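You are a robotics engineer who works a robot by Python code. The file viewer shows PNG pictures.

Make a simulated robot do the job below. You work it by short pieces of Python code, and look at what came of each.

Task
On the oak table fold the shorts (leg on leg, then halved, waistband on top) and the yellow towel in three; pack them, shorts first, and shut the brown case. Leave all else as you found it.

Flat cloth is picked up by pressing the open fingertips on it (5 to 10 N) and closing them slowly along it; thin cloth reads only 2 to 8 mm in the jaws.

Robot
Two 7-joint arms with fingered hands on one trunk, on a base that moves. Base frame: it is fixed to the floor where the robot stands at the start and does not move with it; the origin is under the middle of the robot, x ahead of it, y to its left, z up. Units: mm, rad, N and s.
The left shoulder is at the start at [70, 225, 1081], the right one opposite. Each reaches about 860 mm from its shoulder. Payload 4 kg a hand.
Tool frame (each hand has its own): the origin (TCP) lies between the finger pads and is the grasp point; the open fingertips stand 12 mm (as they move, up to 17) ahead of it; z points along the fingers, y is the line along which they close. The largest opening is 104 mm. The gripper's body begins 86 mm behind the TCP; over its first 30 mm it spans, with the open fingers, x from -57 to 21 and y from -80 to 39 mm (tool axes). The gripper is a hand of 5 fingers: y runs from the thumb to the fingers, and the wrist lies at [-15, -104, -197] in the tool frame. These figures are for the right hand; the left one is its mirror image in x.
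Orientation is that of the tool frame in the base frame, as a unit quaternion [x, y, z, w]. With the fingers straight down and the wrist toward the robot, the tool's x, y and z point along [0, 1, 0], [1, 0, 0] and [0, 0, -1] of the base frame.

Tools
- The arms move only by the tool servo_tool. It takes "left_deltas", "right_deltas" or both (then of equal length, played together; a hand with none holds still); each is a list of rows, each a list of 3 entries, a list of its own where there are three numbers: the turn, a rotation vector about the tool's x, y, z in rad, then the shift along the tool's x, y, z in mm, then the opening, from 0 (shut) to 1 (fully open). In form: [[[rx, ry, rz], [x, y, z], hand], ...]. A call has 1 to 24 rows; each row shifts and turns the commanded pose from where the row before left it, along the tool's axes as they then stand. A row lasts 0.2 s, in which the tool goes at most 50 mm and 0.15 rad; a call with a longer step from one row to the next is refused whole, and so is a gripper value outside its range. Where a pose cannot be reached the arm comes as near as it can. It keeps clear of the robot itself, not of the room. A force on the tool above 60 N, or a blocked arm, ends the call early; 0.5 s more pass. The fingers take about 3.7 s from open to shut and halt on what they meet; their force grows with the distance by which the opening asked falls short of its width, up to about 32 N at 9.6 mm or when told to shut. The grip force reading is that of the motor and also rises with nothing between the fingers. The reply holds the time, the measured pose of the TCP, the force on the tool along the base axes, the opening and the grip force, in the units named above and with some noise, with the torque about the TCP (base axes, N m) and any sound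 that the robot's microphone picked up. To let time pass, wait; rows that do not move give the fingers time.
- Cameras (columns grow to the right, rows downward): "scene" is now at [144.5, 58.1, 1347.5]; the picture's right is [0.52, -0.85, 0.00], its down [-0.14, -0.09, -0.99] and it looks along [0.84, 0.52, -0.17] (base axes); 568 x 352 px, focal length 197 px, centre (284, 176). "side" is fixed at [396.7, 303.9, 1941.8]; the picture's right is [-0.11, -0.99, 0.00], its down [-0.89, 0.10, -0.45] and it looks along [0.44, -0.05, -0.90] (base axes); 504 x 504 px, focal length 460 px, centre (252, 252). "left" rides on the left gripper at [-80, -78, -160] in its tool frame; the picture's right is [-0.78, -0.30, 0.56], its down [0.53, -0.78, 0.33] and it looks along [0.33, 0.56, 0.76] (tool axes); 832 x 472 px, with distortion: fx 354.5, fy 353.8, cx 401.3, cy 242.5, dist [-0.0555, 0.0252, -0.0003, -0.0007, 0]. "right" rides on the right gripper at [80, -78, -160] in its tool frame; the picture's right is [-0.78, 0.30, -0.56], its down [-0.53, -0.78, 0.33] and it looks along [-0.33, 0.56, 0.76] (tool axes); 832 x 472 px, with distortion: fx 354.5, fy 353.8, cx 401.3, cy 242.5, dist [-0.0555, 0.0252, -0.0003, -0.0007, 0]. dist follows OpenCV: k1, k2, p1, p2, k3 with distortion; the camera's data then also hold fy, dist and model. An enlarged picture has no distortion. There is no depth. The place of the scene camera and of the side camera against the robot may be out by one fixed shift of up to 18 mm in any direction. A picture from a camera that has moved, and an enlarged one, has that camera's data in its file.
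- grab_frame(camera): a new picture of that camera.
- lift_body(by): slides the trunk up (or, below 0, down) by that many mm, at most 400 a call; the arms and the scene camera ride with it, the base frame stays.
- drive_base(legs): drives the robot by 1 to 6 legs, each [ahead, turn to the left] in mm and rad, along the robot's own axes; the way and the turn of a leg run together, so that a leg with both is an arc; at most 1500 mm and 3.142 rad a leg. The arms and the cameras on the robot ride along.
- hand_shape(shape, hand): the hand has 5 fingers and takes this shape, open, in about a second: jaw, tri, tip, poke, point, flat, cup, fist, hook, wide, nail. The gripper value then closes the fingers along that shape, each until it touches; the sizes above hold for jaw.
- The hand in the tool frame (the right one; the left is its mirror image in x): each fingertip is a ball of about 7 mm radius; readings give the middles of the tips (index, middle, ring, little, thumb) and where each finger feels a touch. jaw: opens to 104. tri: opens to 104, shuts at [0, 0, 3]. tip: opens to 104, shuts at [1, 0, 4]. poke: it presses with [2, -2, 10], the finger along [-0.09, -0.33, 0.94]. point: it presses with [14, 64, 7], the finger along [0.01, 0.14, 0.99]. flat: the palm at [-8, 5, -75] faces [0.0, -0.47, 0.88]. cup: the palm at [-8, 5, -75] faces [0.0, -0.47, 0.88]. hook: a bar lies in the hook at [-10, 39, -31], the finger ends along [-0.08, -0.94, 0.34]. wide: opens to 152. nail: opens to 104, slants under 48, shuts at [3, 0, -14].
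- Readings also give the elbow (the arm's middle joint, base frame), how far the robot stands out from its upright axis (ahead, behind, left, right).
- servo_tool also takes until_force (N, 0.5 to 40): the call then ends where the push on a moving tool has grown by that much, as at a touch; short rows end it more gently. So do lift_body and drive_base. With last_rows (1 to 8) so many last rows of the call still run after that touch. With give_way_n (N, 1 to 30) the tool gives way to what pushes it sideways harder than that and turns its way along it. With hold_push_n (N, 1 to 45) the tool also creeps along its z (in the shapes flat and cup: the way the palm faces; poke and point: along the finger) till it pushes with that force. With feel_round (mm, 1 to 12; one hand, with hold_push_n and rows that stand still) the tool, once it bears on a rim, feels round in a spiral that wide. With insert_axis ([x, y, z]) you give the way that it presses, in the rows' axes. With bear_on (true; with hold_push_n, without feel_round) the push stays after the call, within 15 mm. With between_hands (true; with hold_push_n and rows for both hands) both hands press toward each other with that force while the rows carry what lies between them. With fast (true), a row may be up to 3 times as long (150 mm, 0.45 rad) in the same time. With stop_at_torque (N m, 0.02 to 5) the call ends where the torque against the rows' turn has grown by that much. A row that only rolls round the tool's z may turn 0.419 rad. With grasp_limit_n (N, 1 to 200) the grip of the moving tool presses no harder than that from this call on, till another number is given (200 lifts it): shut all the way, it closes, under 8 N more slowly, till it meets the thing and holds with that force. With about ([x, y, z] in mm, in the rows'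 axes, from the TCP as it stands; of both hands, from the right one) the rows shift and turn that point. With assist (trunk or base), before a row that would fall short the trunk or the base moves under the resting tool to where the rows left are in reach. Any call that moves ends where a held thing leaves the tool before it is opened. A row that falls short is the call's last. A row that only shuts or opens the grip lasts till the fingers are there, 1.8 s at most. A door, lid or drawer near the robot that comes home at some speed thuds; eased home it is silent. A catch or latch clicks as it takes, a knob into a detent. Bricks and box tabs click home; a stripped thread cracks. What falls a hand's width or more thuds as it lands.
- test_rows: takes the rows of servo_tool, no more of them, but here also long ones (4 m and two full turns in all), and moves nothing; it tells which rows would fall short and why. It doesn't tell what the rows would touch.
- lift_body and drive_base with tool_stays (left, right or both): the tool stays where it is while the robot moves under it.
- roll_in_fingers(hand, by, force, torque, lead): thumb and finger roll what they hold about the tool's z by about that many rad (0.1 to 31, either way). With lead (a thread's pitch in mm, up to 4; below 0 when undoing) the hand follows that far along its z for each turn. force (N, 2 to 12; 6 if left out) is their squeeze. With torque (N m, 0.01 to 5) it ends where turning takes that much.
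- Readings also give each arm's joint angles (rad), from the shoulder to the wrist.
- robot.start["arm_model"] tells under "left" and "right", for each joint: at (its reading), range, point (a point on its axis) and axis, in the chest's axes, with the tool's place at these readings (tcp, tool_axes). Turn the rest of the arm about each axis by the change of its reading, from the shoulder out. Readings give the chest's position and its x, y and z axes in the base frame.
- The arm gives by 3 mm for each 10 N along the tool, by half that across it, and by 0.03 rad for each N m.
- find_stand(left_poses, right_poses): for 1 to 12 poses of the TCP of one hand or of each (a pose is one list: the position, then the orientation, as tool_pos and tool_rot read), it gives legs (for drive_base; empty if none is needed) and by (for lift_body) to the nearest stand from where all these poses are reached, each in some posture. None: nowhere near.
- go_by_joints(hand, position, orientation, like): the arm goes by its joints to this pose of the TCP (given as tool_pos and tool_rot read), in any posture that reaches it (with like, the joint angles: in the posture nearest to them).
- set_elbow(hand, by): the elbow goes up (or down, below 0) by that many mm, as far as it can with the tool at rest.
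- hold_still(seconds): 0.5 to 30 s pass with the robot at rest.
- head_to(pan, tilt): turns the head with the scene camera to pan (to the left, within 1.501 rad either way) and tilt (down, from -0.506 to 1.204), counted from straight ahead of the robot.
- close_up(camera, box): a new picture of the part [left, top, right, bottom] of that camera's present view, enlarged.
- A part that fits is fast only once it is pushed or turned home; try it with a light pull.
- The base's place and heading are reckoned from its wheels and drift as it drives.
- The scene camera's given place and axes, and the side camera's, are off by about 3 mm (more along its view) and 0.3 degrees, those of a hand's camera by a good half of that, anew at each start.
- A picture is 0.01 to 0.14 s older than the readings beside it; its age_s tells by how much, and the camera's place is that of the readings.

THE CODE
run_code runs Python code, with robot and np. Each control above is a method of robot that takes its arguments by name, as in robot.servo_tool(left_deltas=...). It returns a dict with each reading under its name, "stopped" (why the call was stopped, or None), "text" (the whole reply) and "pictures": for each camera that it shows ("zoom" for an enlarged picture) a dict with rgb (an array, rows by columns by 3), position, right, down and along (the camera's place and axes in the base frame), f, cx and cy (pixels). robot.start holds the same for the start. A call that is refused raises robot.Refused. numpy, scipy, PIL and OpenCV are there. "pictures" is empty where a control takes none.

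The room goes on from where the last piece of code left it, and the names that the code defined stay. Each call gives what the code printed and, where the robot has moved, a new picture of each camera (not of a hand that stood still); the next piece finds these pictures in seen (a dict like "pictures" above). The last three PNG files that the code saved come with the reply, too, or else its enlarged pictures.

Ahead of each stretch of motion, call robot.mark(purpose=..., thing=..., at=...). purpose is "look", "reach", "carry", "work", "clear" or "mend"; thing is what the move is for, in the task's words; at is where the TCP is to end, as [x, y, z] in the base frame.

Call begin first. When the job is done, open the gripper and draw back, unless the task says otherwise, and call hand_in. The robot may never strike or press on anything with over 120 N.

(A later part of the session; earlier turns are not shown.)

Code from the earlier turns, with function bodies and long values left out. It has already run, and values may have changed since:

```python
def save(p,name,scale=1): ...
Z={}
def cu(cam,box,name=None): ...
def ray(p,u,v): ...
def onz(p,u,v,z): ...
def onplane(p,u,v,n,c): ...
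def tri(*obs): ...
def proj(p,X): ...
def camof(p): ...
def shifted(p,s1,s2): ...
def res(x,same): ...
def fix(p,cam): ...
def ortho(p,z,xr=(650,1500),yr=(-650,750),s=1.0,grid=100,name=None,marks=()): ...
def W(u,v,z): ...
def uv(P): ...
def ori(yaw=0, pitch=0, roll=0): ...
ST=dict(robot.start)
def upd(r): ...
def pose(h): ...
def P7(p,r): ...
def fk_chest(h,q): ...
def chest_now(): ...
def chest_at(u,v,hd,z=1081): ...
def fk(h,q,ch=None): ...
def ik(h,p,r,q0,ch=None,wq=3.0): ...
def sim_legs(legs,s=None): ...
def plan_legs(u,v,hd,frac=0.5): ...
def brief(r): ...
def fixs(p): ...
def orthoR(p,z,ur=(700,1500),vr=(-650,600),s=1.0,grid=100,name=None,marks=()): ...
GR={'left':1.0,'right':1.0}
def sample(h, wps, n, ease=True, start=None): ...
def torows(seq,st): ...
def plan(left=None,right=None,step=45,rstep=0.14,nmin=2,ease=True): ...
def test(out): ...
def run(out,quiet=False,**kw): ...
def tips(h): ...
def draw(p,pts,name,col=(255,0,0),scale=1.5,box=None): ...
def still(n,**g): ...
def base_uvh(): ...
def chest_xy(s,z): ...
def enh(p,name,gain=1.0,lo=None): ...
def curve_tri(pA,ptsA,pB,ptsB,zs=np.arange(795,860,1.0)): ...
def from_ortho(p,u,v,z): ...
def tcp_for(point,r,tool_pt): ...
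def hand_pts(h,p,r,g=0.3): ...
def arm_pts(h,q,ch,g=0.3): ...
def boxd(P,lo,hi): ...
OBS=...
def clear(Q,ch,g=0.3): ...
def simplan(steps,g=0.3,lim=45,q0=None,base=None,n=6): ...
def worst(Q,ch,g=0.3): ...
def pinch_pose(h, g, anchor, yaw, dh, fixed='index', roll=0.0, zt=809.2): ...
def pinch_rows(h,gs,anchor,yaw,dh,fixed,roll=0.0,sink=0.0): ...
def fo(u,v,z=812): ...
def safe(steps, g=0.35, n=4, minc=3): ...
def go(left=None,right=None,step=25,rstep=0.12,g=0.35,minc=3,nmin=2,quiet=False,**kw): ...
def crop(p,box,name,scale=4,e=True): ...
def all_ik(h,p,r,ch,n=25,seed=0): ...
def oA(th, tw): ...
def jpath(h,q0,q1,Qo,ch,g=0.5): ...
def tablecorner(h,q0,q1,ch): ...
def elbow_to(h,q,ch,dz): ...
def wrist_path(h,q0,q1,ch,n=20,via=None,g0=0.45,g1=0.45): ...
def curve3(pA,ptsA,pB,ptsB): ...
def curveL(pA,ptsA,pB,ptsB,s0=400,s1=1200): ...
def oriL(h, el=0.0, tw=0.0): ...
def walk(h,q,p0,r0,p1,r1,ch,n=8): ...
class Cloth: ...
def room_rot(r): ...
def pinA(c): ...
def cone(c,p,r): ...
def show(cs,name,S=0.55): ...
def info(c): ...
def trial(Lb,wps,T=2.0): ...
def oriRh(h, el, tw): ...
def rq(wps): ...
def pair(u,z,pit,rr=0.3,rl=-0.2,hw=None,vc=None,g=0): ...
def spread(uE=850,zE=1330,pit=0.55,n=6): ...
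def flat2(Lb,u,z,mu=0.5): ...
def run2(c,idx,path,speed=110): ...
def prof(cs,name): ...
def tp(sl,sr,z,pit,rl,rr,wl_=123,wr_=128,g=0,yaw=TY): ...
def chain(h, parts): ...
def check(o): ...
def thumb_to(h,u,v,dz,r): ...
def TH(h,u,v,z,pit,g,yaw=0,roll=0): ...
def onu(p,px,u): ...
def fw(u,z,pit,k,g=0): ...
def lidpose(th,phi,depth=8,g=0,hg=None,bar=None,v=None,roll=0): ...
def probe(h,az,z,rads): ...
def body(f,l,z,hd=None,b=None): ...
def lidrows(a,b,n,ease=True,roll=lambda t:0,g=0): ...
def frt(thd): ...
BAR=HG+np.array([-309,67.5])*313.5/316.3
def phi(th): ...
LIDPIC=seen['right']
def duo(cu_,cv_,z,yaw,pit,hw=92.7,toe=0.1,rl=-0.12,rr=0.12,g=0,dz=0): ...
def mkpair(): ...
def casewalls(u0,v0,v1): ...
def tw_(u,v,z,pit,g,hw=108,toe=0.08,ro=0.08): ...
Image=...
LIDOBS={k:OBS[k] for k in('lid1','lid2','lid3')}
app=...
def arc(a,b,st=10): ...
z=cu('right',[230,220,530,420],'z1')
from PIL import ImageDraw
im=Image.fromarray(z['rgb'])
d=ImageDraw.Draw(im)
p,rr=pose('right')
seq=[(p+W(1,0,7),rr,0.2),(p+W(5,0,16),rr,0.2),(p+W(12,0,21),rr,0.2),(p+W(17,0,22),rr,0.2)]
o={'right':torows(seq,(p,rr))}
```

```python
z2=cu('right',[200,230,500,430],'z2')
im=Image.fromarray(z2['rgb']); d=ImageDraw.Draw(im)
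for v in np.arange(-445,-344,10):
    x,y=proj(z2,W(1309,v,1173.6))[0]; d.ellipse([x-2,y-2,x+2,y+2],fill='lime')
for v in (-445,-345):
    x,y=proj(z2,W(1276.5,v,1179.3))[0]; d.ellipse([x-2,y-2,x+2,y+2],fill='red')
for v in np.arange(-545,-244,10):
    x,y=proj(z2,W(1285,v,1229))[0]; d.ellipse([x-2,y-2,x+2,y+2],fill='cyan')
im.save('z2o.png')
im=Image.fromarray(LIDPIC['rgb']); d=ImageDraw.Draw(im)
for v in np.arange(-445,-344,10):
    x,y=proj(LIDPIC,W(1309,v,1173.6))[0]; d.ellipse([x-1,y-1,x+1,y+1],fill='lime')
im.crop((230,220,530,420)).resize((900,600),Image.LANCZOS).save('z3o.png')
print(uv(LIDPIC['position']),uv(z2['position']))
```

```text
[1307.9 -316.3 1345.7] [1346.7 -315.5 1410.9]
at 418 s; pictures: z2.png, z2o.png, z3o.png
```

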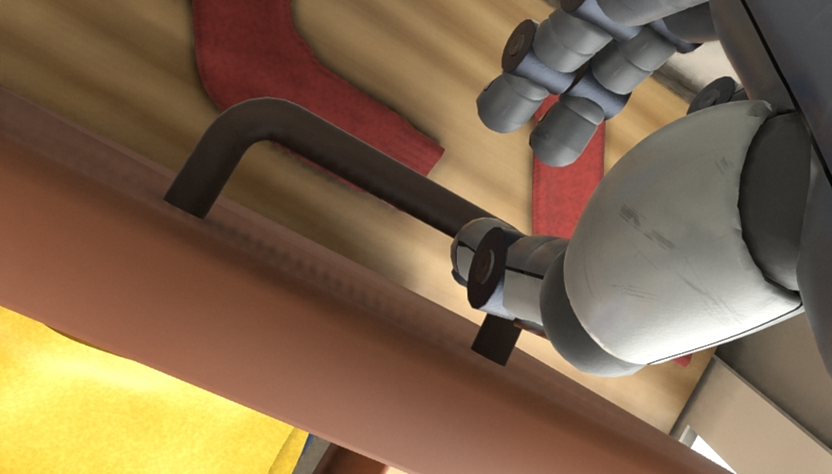

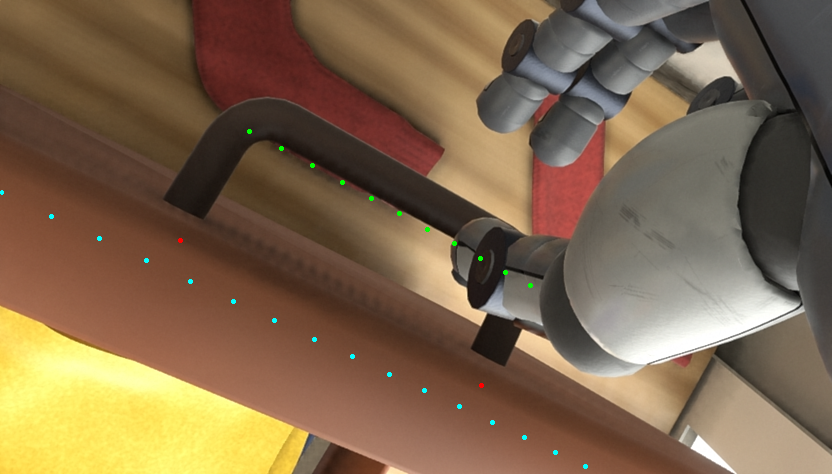

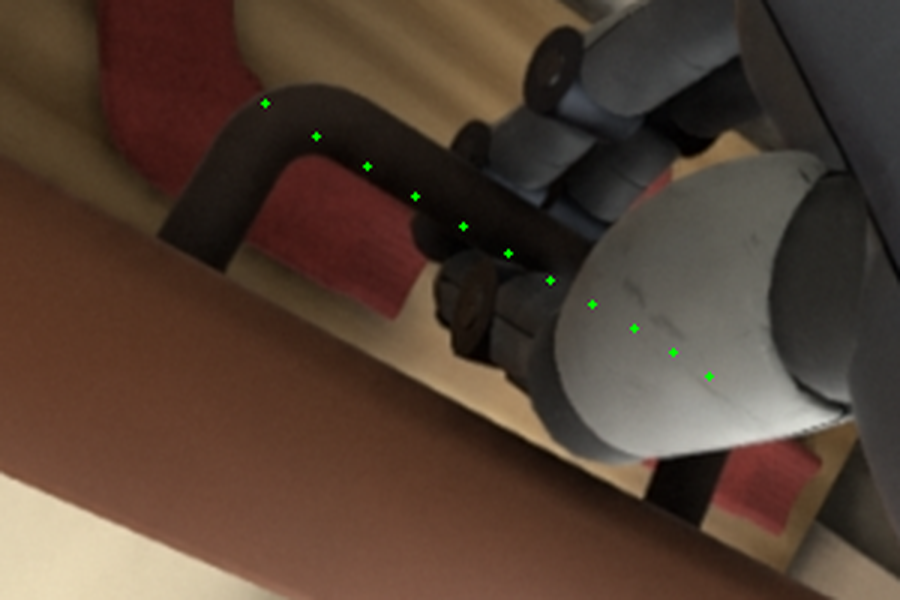

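```python
g=z2['rgb'].astype(float).sum(2)
for x in (310,340,370,400,430):
    col=z2['rgb'][90:260,x].astype(int); dark=(col[:,0]<75)&(col[:,0]-col[:,1]<25)
    ys=np.where(dark)[0]+90; print(x,ys.min(),ys.max(),len(ys), [uv(onz(z2,x,(ys.min()+ys.max())/2,zz)) for zz in (1173.6,1180)])
for zz in (1170,1175,1180,1185,1190):
    a=uv(onz(z2,185,208,zz)); b=uv(onz(z2,488,356,zz)); print(zz,a,b,np.linalg.norm(a-b).round(1))
print(tri((Z['z1'],155,203),(z2,185,208)), uv(tri((Z['z1'],155,203),(z2,185,208))[0]))
for x,y in ((230+367/3,220+147/3),(230+420/3,220+180/3),(230+480/3,220+215/3)): print(uv(onz(LIDPIC,x,y,1173.6)))
```

```text
310 113 169 53 [array([1314.7, -360.5, 1173.6]), array([1315.6, -359.3, 1180. ])]
340 130 185 50 [array([1314.8, -370.4, 1173.6]), array([1315.7, -368.9, 1180. ])]
370 91 193 53 [array([1322.9, -375.4, 1173.6]), array([1323.5, -373.8, 1180. ])]
400 111 209 50 [array([1322.7, -386. , 1173.6]), array([1323.3, -384.1, 1180. ])]
430 136 224 46 [array([1322. , -397.3, 1173.6]), array([1322.7, -395.1, 1180. ])]
1170 [1281.9 -342.2 1170. ] [1282.9 -446.7 1170. ] 104.5
1175 [1283.3 -341.7 1175. ] [1284.2 -444.  1175. ] 102.3
1180 [1284.6 -341.1 1180. ] [1285.5 -441.3 1180. ] 100.2
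1185 [1286.  -340.6 1185. ] [1286.9 -438.6 1185. ] 98.0
1190 [1287.3 -340.  1190. ] [1288.2 -435.8 1190. ] 95.8
(array([1278.1, -244. , 1059.5]), [1.0, 1.0]) [1251.7 -355.4 1059.5]
[1311.8 -363.1 1173.6]
[1311.8 -374.1 1173.6]
[1312.1 -386.8 1173.6]
at 418 s; pictures: none, as the robot has not moved
```

```python
for k in LIDOBS: OBS.pop(k,None)
tgt=W(1310,-391.5,1167.5); rg=ori(0,-0.5,0)
robot.mark(purpose='reach',thing='handle of the brown case lid',at=[float(x) for x in tgt])
o={'right':chain('right',[([(tgt+rg.apply([0,0,-22]),rg,0.2),(tgt,rg,0.2)],9,True)])}
if check(o): r=run(o,until_force=9)
print(ST['right_fingertips'])
z3=cu('right',[240,200,540,400],'z3')
```

```text
right 9 max step 10.3 0.001
True
t 421.1 stopped None | base [572.0, -11.6, 0.643] chest z 1396.3 | sounds []
  left uvz [1002.7  265.6  964.8] F [-0.1, 0.8, 0.5] w 30.7 gf 0.0 elbow [ 650.4  340.2 1155. ] q [0.703, 0.293, -1.297, 1.613, -0.091, -1.576, 1.627] []
  right uvz [1310.6 -392.2 1166.8] F [-1.5, 0.5, 2.2] w 19.8 gf 0.0 elbow [1005.2 -418.  1351. ] q [1.093, 1.22, -0.775, 0.86, 1.208, -1.576, 0.099] [('right_touch', [None, None, None, None, [2.2, -46.3, -45.4]])]
   ["right joints allow a turn about the tool's z of: [1.396, -0.524]"]
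[[9.0, 18.0, 3.7], [-9.7, 17.2, 4.7], [-25.0, -6.4, -54.7], [-36.5, -7.8, -62.0], [0.0, -17.8, 3.2]]
at 421 s; pictures: scene, right, side, z3.png
```

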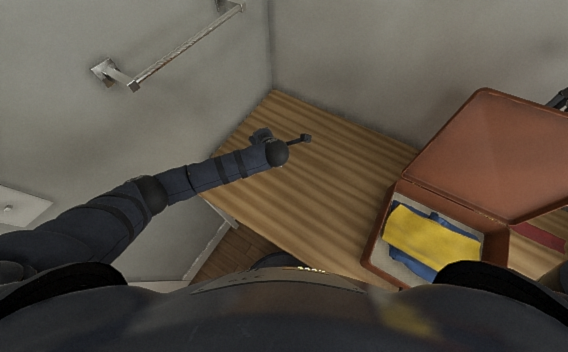

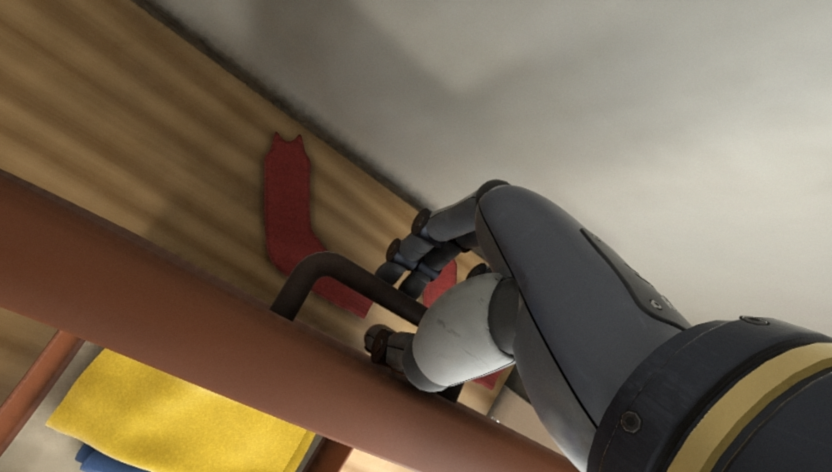

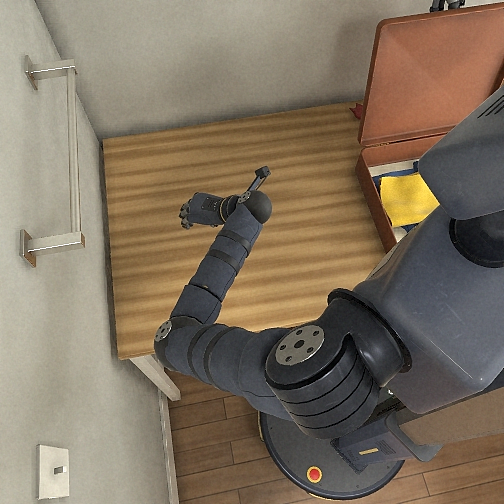

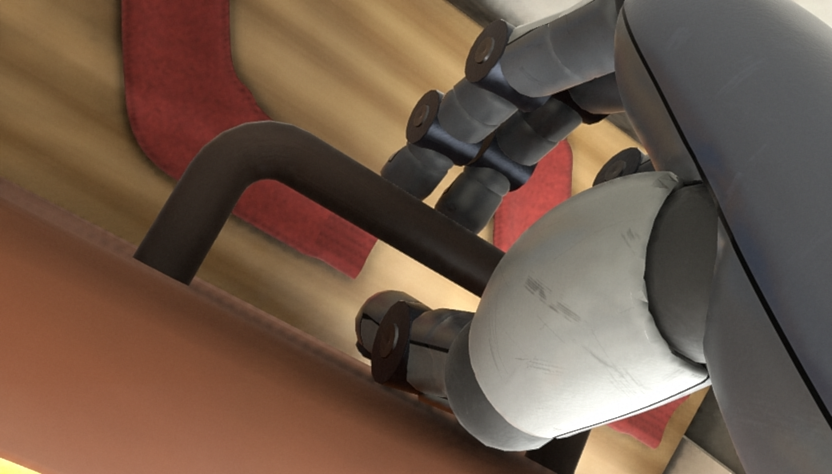

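```python
F0=np.array(ST['right_contact_force'])
r=robot.servo_tool(right_deltas=[[[0,0,0],[0,0,0],0.0],[[0,0,0],[0,0,0],0.0]],grasp_limit_n=16); brief(r); GR['right']=0
print(ST['right_fingertips'],ST['right_touch'])
p,rr=pose('right')
print([uv(p+rr.apply(t)) for t in ST['right_touch'] if t is not None]); frt(100)
```

```text
t 422.6 stopped None | base [571.9, -11.6, 0.643] chest z 1396.3 | sounds []
  left uvz [1001.9  265.4  965.3] F [-0.1, 0.7, 0.4] w 30.7 gf 0.0 elbow [ 650.4  340.2 1155. ] q [0.703, 0.293, -1.297, 1.613, -0.091, -1.578, 1.627] []
  right uvz [1308.1 -392.7 1166.6] F [-6.0, 0.4, 4.0] w 0.6 gf 15.9 elbow [1004.  -419.9 1351. ] q [1.084, 1.225, -0.775, 0.871, 1.213, -1.574, 0.105] [('right_touch', [[9.5, 7.0, -11.9], None, None, None, [0.2, -2.4, -4.5]])]
   ["right joints allow a turn about the tool's z of: [1.396, -0.524]"]
[[9.3, 3.7, 2.3], [-9.6, 0.9, 1.6], [-24.7, -7.0, -59.6], [-36.1, -8.3, -65.3], [0.3, -2.8, 2.0]] [[9.5, 7.0, -11.9], None, None, None, [0.2, -2.4, -4.5]]
[array([1319.9, -383.2, 1173.6]), array([1308.1, -392.5, 1171.7])]
tangential -4.8 radial out -0.0 lateral 0.3 [-0.17, -0.14, 0.11] [[9.5, 7.0, -11.9], None, None, None, [0.2, -2.4, -4.5]]
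at 423 s; pictures: scene, right, side
```

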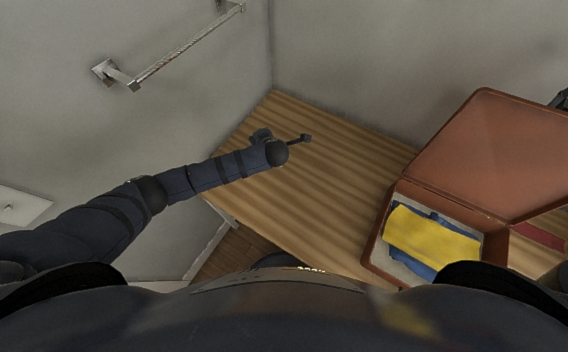

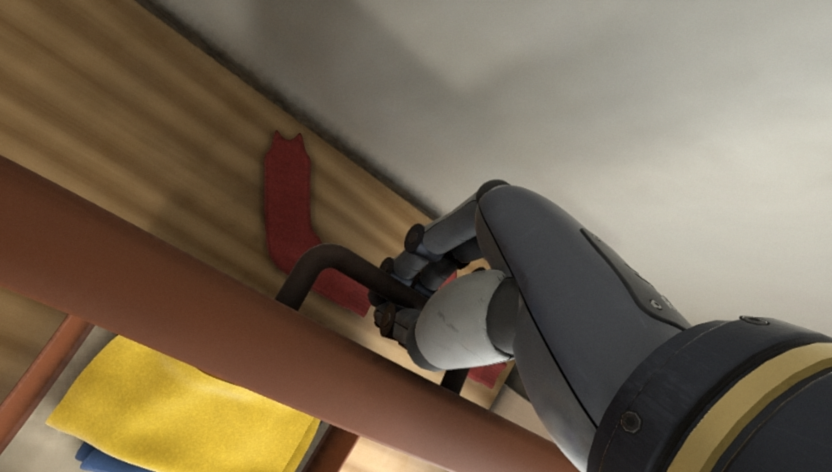

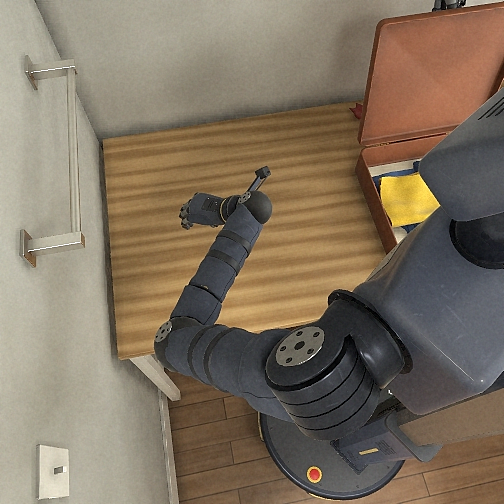

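```python
HG=np.array([1189.5,883.]); BAR=BAR+np.array([2.5,0]); VB=-392.3
def lidrows2(a,b,n,start,g=0,ease=True):
    t=np.arange(1,n+1)/n
    if ease:
        aa=min(0.3,2.0/n); vv=1/(1-aa); t=np.where(t<aa,vv*t*t/(2*aa),np.where(t>1-aa,1-vv*(1-t)**2/(2*aa),vv*(t-aa/2)))
    th=np.radians(a+(b-a)*t)
    seq=[lidpose(x,phi(x),depth=7,g=g) for x in th]
    return {'right':torows(seq,start)},seq[-1]
st=(W(1310.3,-392.2,1166.9),ori(0,-0.5,0))
o,CM=lidrows2(100.5,62,13,st)
robot.mark(purpose='work',thing='lid of the brown case',at=[float(x) for x in CM[0]])
if check(o): r=run(o)
print(uv(CM[0])); frt(62)
```

```text
right 13 max step 19.0 0.057
True
t 425.6 stopped None | base [572.0, -11.6, 0.643] chest z 1395.9 | sounds []
  left uvz [1003.1  264.9  965. ] F [-0.7, 1.1, 2.1] w 30.7 gf 0.0 elbow [ 650.4  340.2 1154. ] q [0.703, 0.293, -1.297, 1.614, -0.089, -1.578, 1.625] []
  right uvz [1104.5 -393.  1176.8] F [0.5, -2.6, -3.1] w 0.3 gf 16.2 elbow [ 754.7 -526.4 1520. ] q [0.908, 2.262, -1.351, 2.224, 1.182, -0.593, 0.902] [('right_touch', [[9.7, 9.0, -11.5], None, None, None, None])]
   ["right joints allow a turn about the tool's z of: [2.269, -0.175]"]
[1104.7 -392.3 1177.8]
tangential 0.2 radial out -5.6 lateral -3.3 [0.01, 0.15, -0.05] [[9.7, 9.0, -11.5], None, None, None, None]
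at 426 s; pictures: scene, right, side
```

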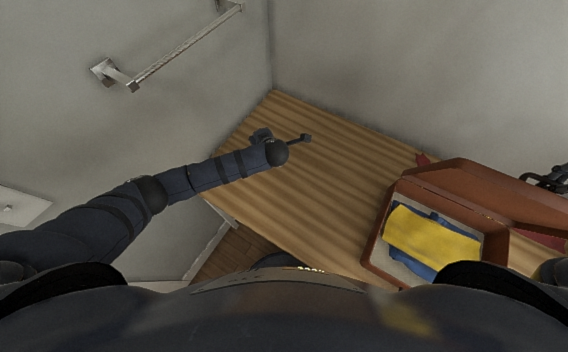

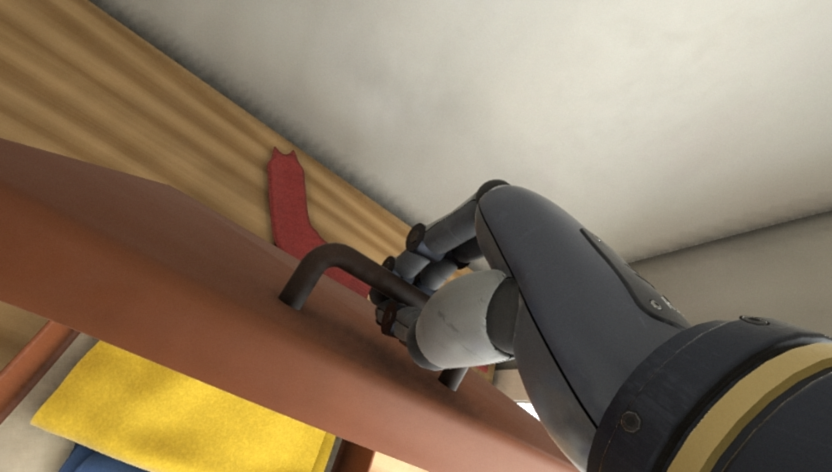

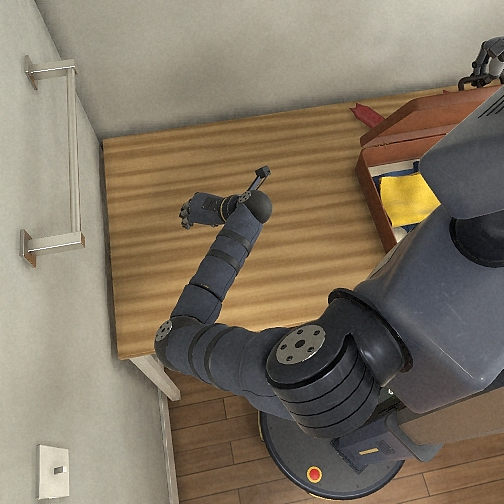

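```python
OBS['casevol']=([842,-587,800],[1290,-205,1230])
simplan([('drive',[0,-0.58],'right'),arc(62,30),arc(30,0)],g=0.1,n=4,lim=90)
OBS.pop('casevol')
pb=pose('right')
robot.mark(purpose='work',thing='lid of the brown case',at=[float(x) for x in pb[0]])
r=robot.drive_base(legs=[[0,-0.58]],tool_stays='right'); brief(r); frt(62); print(base_uvh())
```

```text
drive base [ 568.8  -61.8 1395.9] -0.025 near: {'l:casevol': 50, 'r:casevol': -12}
    left tcp [1113.  -21.  965.] elb [ 858.  233. 1154.] wr [ 975.  -54. 1138.] err 0 q [ 0.7   0.29 -1.3   1.61 -0.09 -1.58  1.62]
    right tcp [1107. -386. 1177.] elb [ 761. -588. 1339.] wr [1007. -402. 1377.] err 0.0 q [ 1.11  1.16 -1.07  1.96  1.02 -1.23  0.76]
servo base [ 568.8  -61.8 1395.9] -0.025 near: {'l:casevol': 50, 'r:casevol': -40}
    left tcp [1113.  -21.  965.] elb [ 858.  233. 1154.] wr [ 975.  -54. 1138.] err 0 q [ 0.7   0.29 -1.3   1.61 -0.09 -1.58  1.62]
    right tcp [ 960. -392. 1088.] elb [ 630. -619. 1393.] wr [ 788. -407. 1230.] err 0.0 q [ 0.61  1.61 -1.43  2.45 -0.38 -0.85  1.82]
servo base [ 568.8  -61.8 1395.9] -0.025 near: {'r:cfront': 49, 'l:casevol': 50, 'r:casevol': -40}
    left tcp [1113.  -21.  965.] elb [ 858.  233. 1154.] wr [ 975.  -54. 1138.] err 0 q [ 0.7   0.29 -1.3   1.61 -0.09 -1.58  1.62]
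    right tcp [ 888. -392.  945.] elb [ 655. -590. 1262.] wr [ 675. -407. 1012.] err 0.0 q [ 0.24  1.2  -1.72  1.9  -1.39 -1.4   2.44]
t 431.2 stopped None | base [570.7, -13.2, 0.052] chest z 1396.3 | sounds []
  left uvz [1112.1  -28.   964.1] F [0.5, -1.1, 1.2] w 30.7 gf 0.0 elbow [ 857.2  226.5 1152. ] q [0.691, 0.29, -1.283, 1.611, -0.098, -1.578, 1.614] []
  right uvz [1104.7 -394.8 1178.2] F [-0.2, -2.0, -0.2] w 0.0 gf 15.9 elbow [ 756.2 -588.7 1323. ] q [0.998, 1.136, -0.927, 1.951, 0.997, -1.274, 0.716] [('right_touch', [[9.7, 9.6, -12.4], None, None, None, [-0.7, -0.5, -3.9]])]
tangential 0.4 radial out -2.6 lateral -2.6 [-0.25, 0.0, -0.1] [[9.7, 9.6, -12.4], None, None, None, [-0.7, -0.5, -3.9]]
(np.float64(567.3), np.float64(-63.3), -0.036)
at 431 s; pictures: scene, left, side
```

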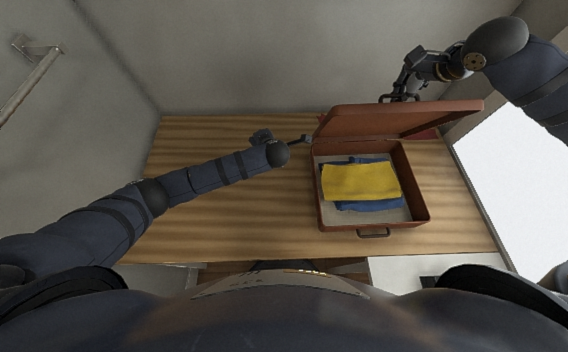

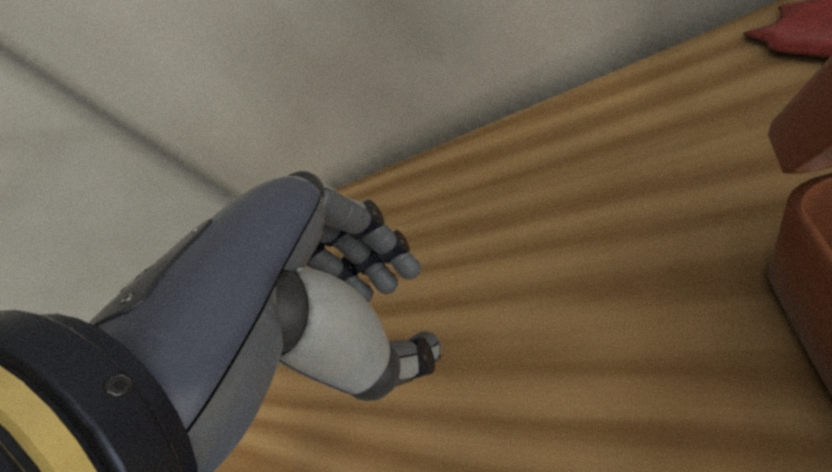

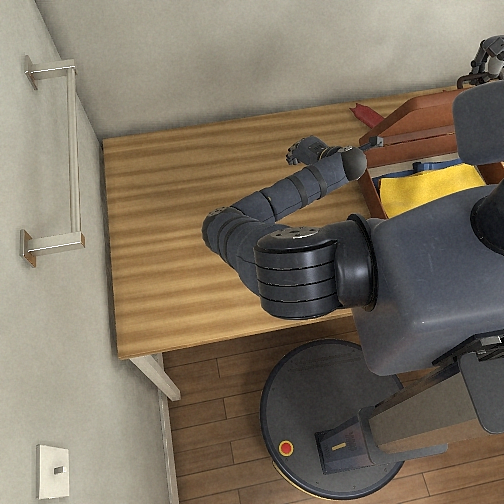

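```python
zc=cu('scene',[290,120,460,250],'zc')
zr=cu('right',[0,100,600,472],'zr')
p,rr=pose('right')
HG=np.array([1188.5,883.]); BAR=HG+np.array([-309,67.5])*313.5/316.3; VB=-395.3
st=(p,rr)
o,CM=lidrows2(62,7,17,st)
print(uv(CM[0])); check(o)
o2,_=lidrows2(62,0,20,st); check(o2)
print(uv(lidpose(0,phi(0),7)[0]))
```

```text
[ 897.1 -395.3  981.3]
right 17 max step 19.8 0.047
True
right 20 max step 18.6 0.044
True
[ 887.2 -395.3  944.9]
at 431 s; pictures: scene, side, zc.png, zr.png
```

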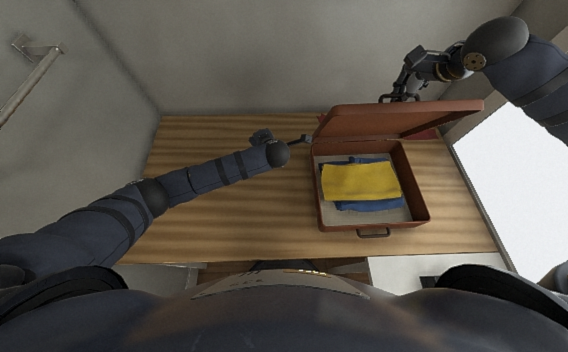

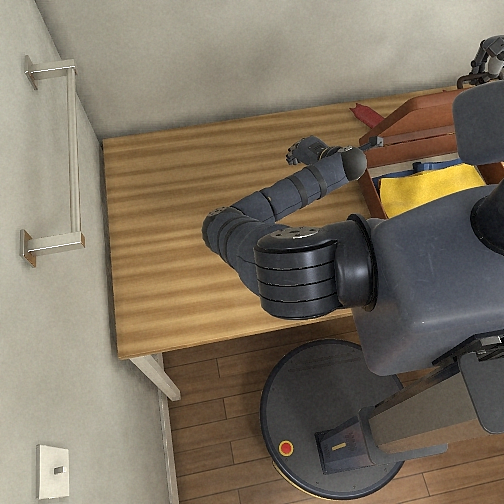

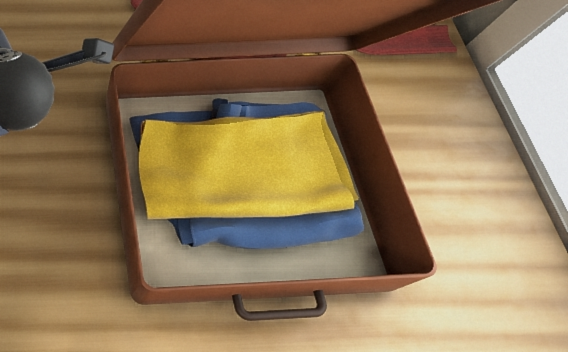

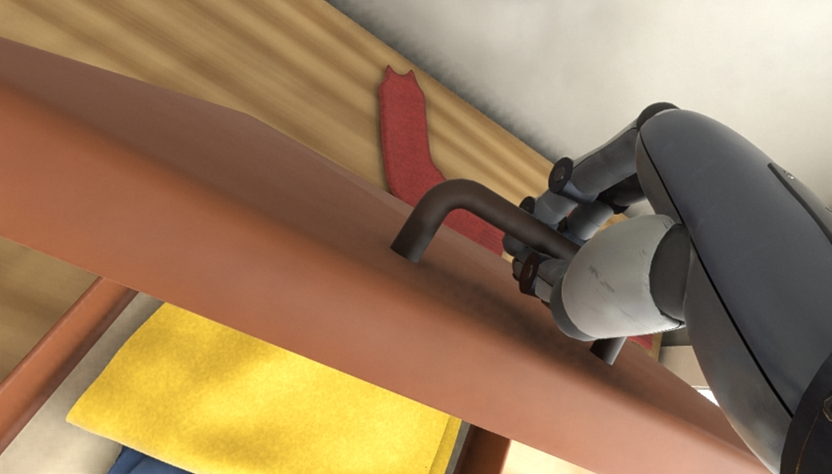

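```python
robot.mark(purpose='work',thing='lid of the brown case',at=[float(x) for x in lidpose(0,phi(0),7)[0]])
r=run(o); print(uv(CM[0])); frt(7)
```

```text
t 435.1 stopped None | base [570.7, -13.2, 0.052] chest z 1396.4 | sounds []
  left uvz [1112.7  -27.7  964. ] F [0.5, -1.1, 1.1] w 30.7 gf 0.1 elbow [ 857.2  226.5 1152. ] q [0.691, 0.29, -1.283, 1.611, -0.098, -1.578, 1.614] []
  right uvz [ 897.5 -394.1  980.5] F [5.0, 0.9, -0.5] w 0.2 gf 15.7 elbow [ 631.1 -606.8 1299. ] q [0.091, 1.33, -1.456, 2.096, -1.299, -1.213, 2.325] [('right_touch', [[9.7, 10.3, -12.8], None, None, None, [-0.3, 0.1, -4.2]])]
   ["right joints allow a turn about the tool's z of: [3.142, -1.396]"]
[ 897.1 -395.3  981.3]
tangential -0.4 radial out -7.0 lateral -0.2 [-0.28, 0.35, -0.1] [[9.7, 10.3, -12.8], None, None, None, [-0.3, 0.1, -4.2]]
at 435 s; pictures: scene, right, side
```

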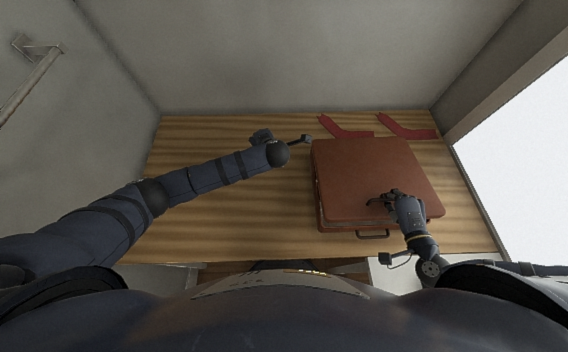

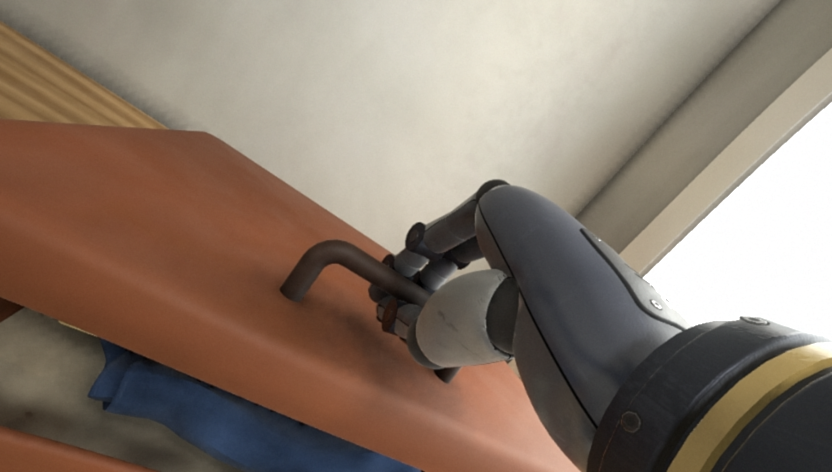

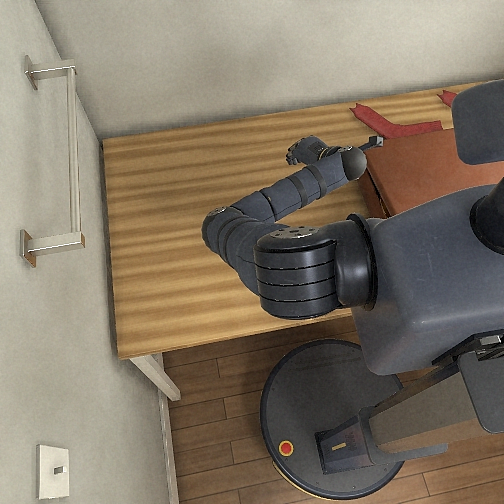

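```python
st=(CM[0],CM[1])
ths=np.radians([5.5,4,2.7,1.6,0.7,0,-0.6,-1.1])
seq=[lidpose(x,phi(max(x,0)),depth=7,g=0) for x in ths]
seq=[(s[0]+W(min(1.2,0.4*(i+1)),0,0),s[1],0) for i,s in enumerate(seq)]
o={'right':torows(seq,st)}
if check(o): r=run(o,until_force=9)
frt(0); print(r['text'][:300])
zr=cu('right',[0,200,480,472],'zr')
```

```text
right 8 max step 8.0 0.019
True
t 437.5 stopped None | base [570.7, -13.2, 0.052] chest z 1396.6 | sounds []
  left uvz [1112.4  -27.4  964.2] F [0.6, -1.1, 1.2] w 30.7 gf 0.0 elbow [ 857.2  226.5 1152. ] q [0.691, 0.288, -1.283, 1.611, -0.098, -1.578, 1.614] []
  right uvz [ 887.8 -394.3  938.5] F [0.5, 1.0, -0.2] w 0.0 gf 15.7 elbow [ 633.7 -589.  1253. ] q [0.084, 1.18, -1.529, 1.866, -1.447, -1.342, 2.445] [('right_touch', [[10.3, 10.6, -12.7], None, None, None, [-0.2, 1.1, -3.7]])]
   ["right joints allow a turn about the tool's z of: [3.665, -1.745]"]
tangential -1.9 radial out -2.5 lateral 0.3 [-0.13, 0.09, 0.1] [[10.3, 10.6, -12.7], None, None, None, [-0.2, 1.1, -3.7]]
time: 437.5
left_tool_pos: [1110.5, 70.5, 964.2]
left_tool_rot: [0.521, 0.848, 0.074, 0.061]
left_contact_force: [0.6, -1.1, 1.2]
left_wrist_torque: [0.24, 0.28, 0.37]
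left_grip_width: 30.7
left_grasp_force: 0.0
left_shape: jaw
left_fingertips: [[-5.8, 23.4, 4.2], [11.3, 22.4, 4.8], [26.7, 23.0, -0.
at 437 s; pictures: scene, right, side, zr.png
```

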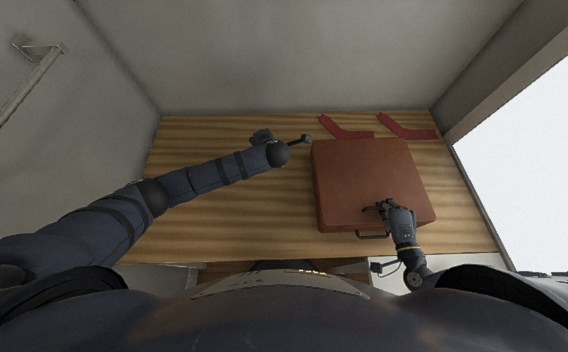

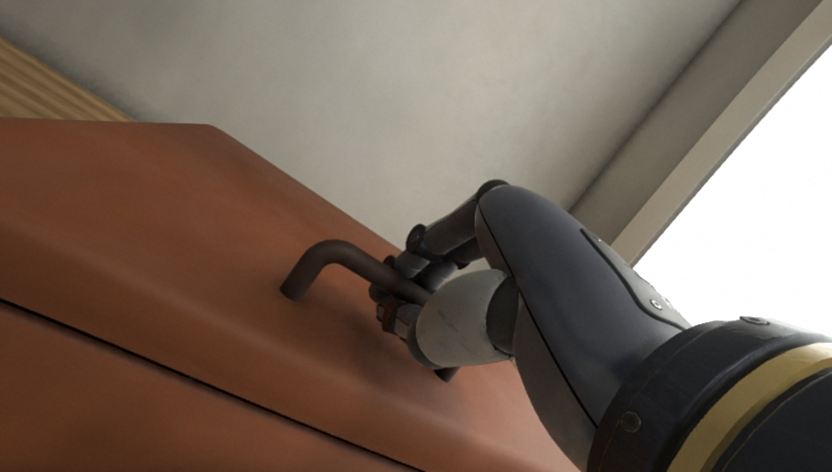

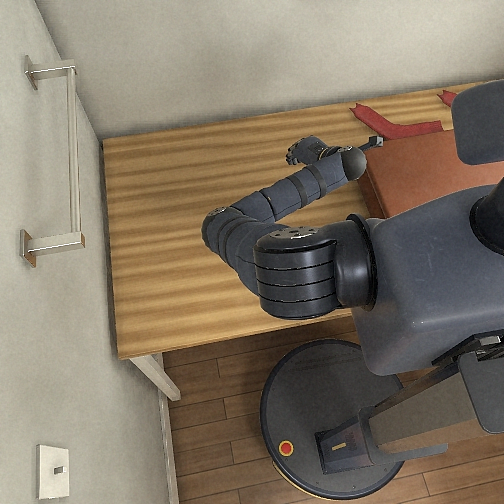

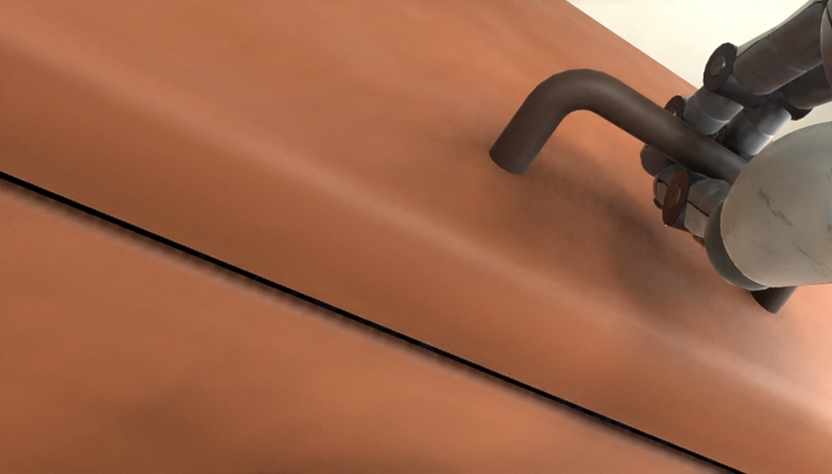

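```python
p,rr=pose('right')
seq=[(p+W(0,0,-2*(i+1)),rr,0) for i in range(3)]
o={'right':torows(seq,(p,rr))}
r=run(o,until_force=6); frt(0)
zr2=cu('right',[0,200,480,472],'zr2')
```

```text
t 438.6 stopped None | base [570.7, -13.2, 0.052] chest z 1396.6 | sounds []
  left uvz [1112.2  -27.4  964.3] F [0.7, -1.1, 1.3] w 30.7 gf 0.1 elbow [ 857.2  226.5 1152. ] q [0.691, 0.288, -1.283, 1.611, -0.098, -1.578, 1.614] []
  right uvz [ 887.7 -394.5  934. ] F [1.6, -1.0, 3.8] w 0.0 gf 16.4 elbow [ 632.9 -586.9 1249. ] q [0.082, 1.168, -1.527, 1.847, -1.45, -1.342, 2.454] [('right_touch', [[11.3, 11.0, -15.0], None, None, None, None])]
   ["right joints allow a turn about the tool's z of: [3.665, -1.92]"]
tangential 2.2 radial out -2.6 lateral -1.8 [-0.09, 0.11, 0.22] [[11.3, 11.0, -15.0], None, None, None, None]
at 439 s; pictures: scene, right, side, zr2.png
```

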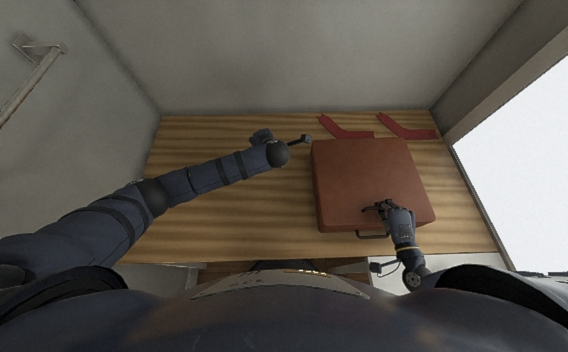

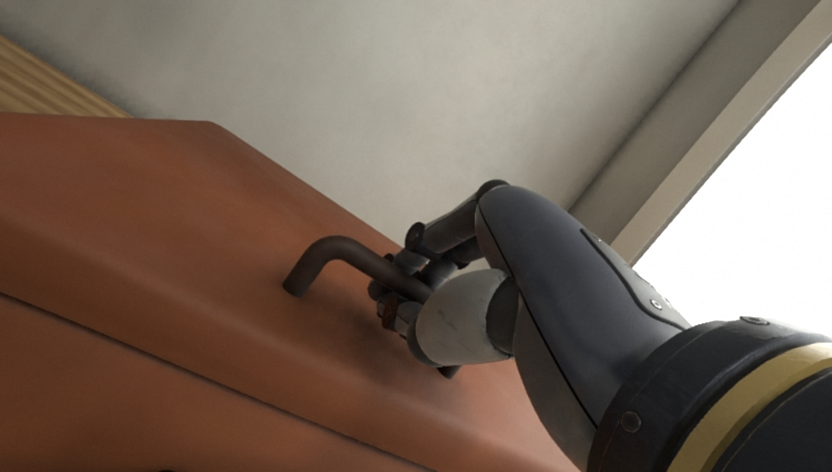

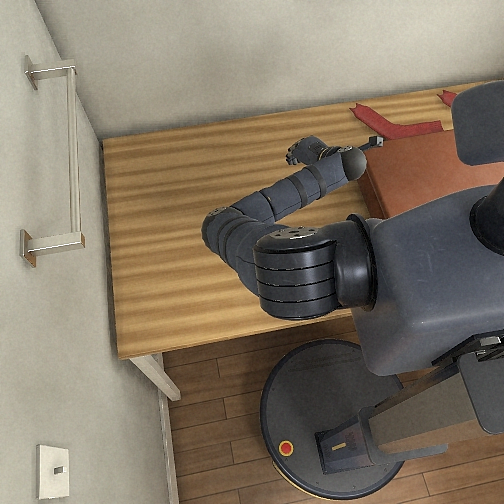

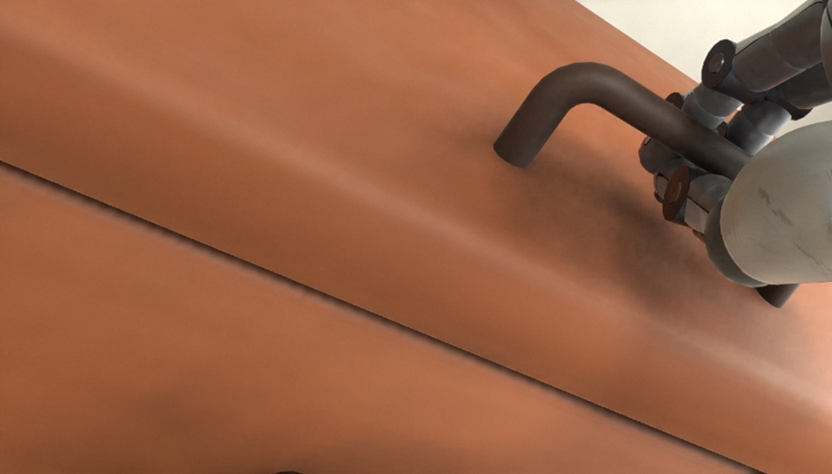

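```python
p,rr=pose('right'); p=p+W(0,0,-1.3)
end=W(850,-395,1075); re_=ori(0,0.62,0)
robot.mark(purpose='clear',thing='brown case',at=[float(x) for x in end])
s1=[(p+rr.apply([0,y,z]),rr,g) for y,z,g in((1.5,-1,0.1),(3.5,-2.5,0.2),(5.5,-4,0.2),(6.5,-6,0.2),(7,-11,0.2),(7,-20,0.2),(7,-33,0.22))]
s2,_=sample('right',[(p+rr.apply([0,14,-70]),rr,0.45),(end,re_,1.0)],10,False,start=s1[-1])
t=np.array([0.11,0.23,0.36,0.49,0.62,0.74,0.85,0.93,0.98,1.0])
fine,_=sample('right',[(p+rr.apply([0,14,-70]),rr,0.45),(end,re_,1.0)],100,False,start=s1[-1])
s2=[fine[int(round(x*100))-1] for x in t]
rows=torows(s1+s2,(p,rr))
n=len(rows); gl=np.concatenate([np.full(5,0.3),np.linspace(0.3,1,n-5)])
o={'right':rows,'left':[[[0,0,0],[0,0,0],float(g)] for g in gl]}
simplan([('servo',{'right':[s1[-1],s2[3],s2[-1]]})],g=1.0,n=4,lim=80)
if check(o): r=run(o,grasp_limit_n=200)
```

```text
servo base [ 567.3  -63.3 1396.6] -0.036 near: {'r:cfront': 7}
    left tcp [1111.  -28.  964.] elb [ 857.  227. 1152.] wr [ 973.  -61. 1138.] err 0 q [ 0.69  0.29 -1.28  1.61 -0.1  -1.58  1.61]
    right tcp [ 850. -395. 1075.] elb [ 618. -621. 1400.] wr [ 650. -410. 1175.] err 0.0 q [ 0.07  1.64 -1.52  2.46 -1.28 -1.27  2.28]
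right 17 max step 15.1 0.033
left 17 max step 0.0 0.0
True
t 442.2 stopped None | base [570.7, -13.2, 0.052] chest z 1396.6 | sounds []
  left uvz [1112.   -27.3  964.5] F [0.6, -1.0, 1.4] w 99.0 gf 0.1 elbow [ 857.2  226.5 1152. ] q [0.691, 0.288, -1.283, 1.611, -0.098, -1.578, 1.614] []
  right uvz [ 848.6 -393.9 1075.8] F [1.0, 2.5, 1.1] w 96.6 gf 0.2 elbow [ 620.7 -622.  1397. ] q [0.028, 1.632, -1.504, 2.461, -1.293, -1.295, 2.262] []
   ["left joints allow a turn about the tool's z of: [1.571, -1.047]", "right joints allow a turn about the tool's z of: [0.349, -2.793]"]
at 442 s; pictures: scene, right, left, side
```

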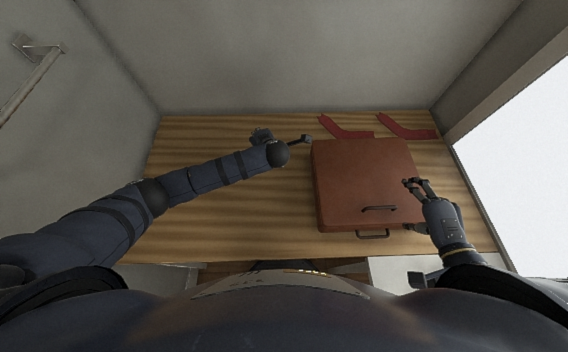

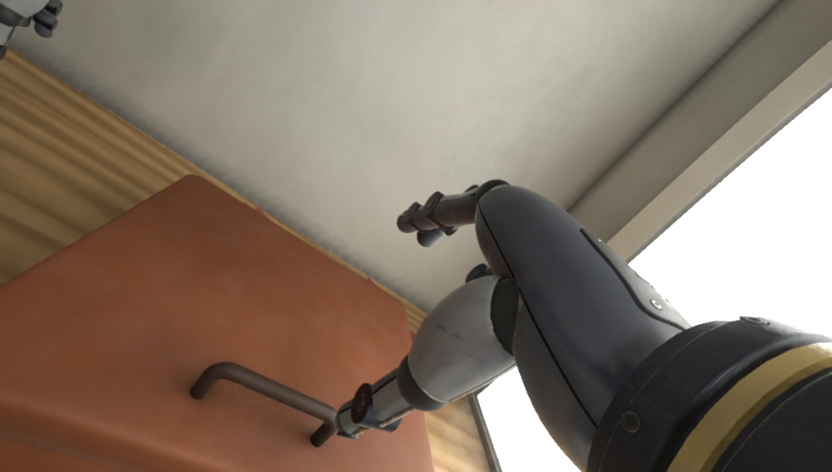

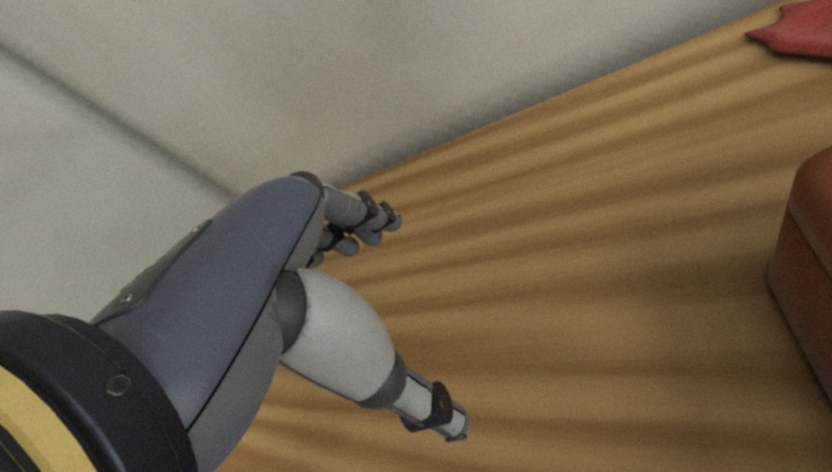

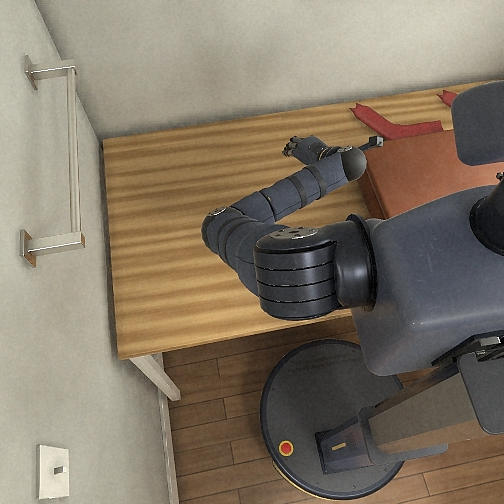

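```python
a=robot.start['pictures']['side']['rgb']; b=robot.grab_frame(camera='side')['pictures']['side']['rgb']
A_=Image.fromarray(a).crop((304,60,504,290)).resize((600,690),Image.LANCZOS); B_=Image.fromarray(b).crop((304,60,504,290)).resize((600,690),Image.LANCZOS)
im=Image.new('RGB',(1200,690)); im.paste(A_,(0,0)); im.paste(B_,(600,0)); im.save('cmp.png')
f1=cu('scene',[290,95,520,300],'f1')
f2=cu('right',[0,330,260,472],'f2')
```

```text
at 445 s; pictures: cmp.png, f1.png, f2.png
```

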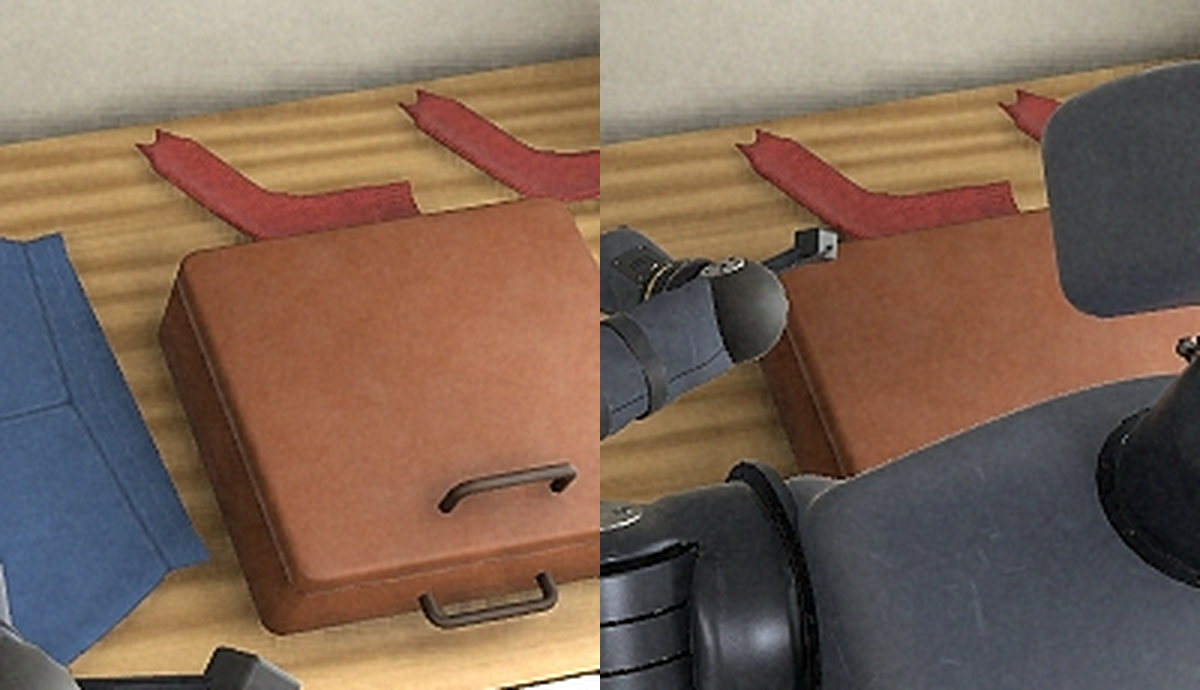

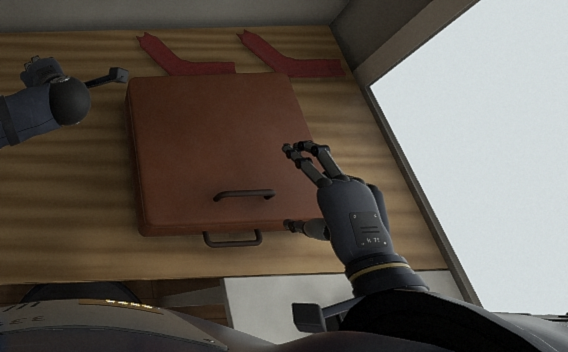

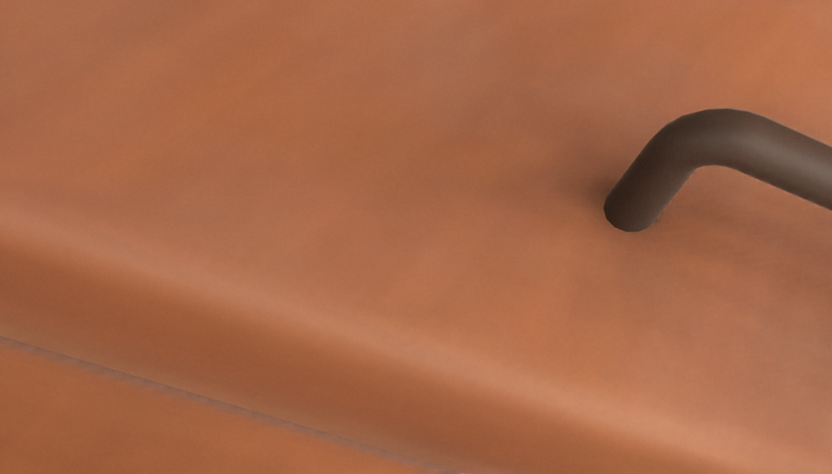

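Request:
hand_in()

```text
Handed in.
```

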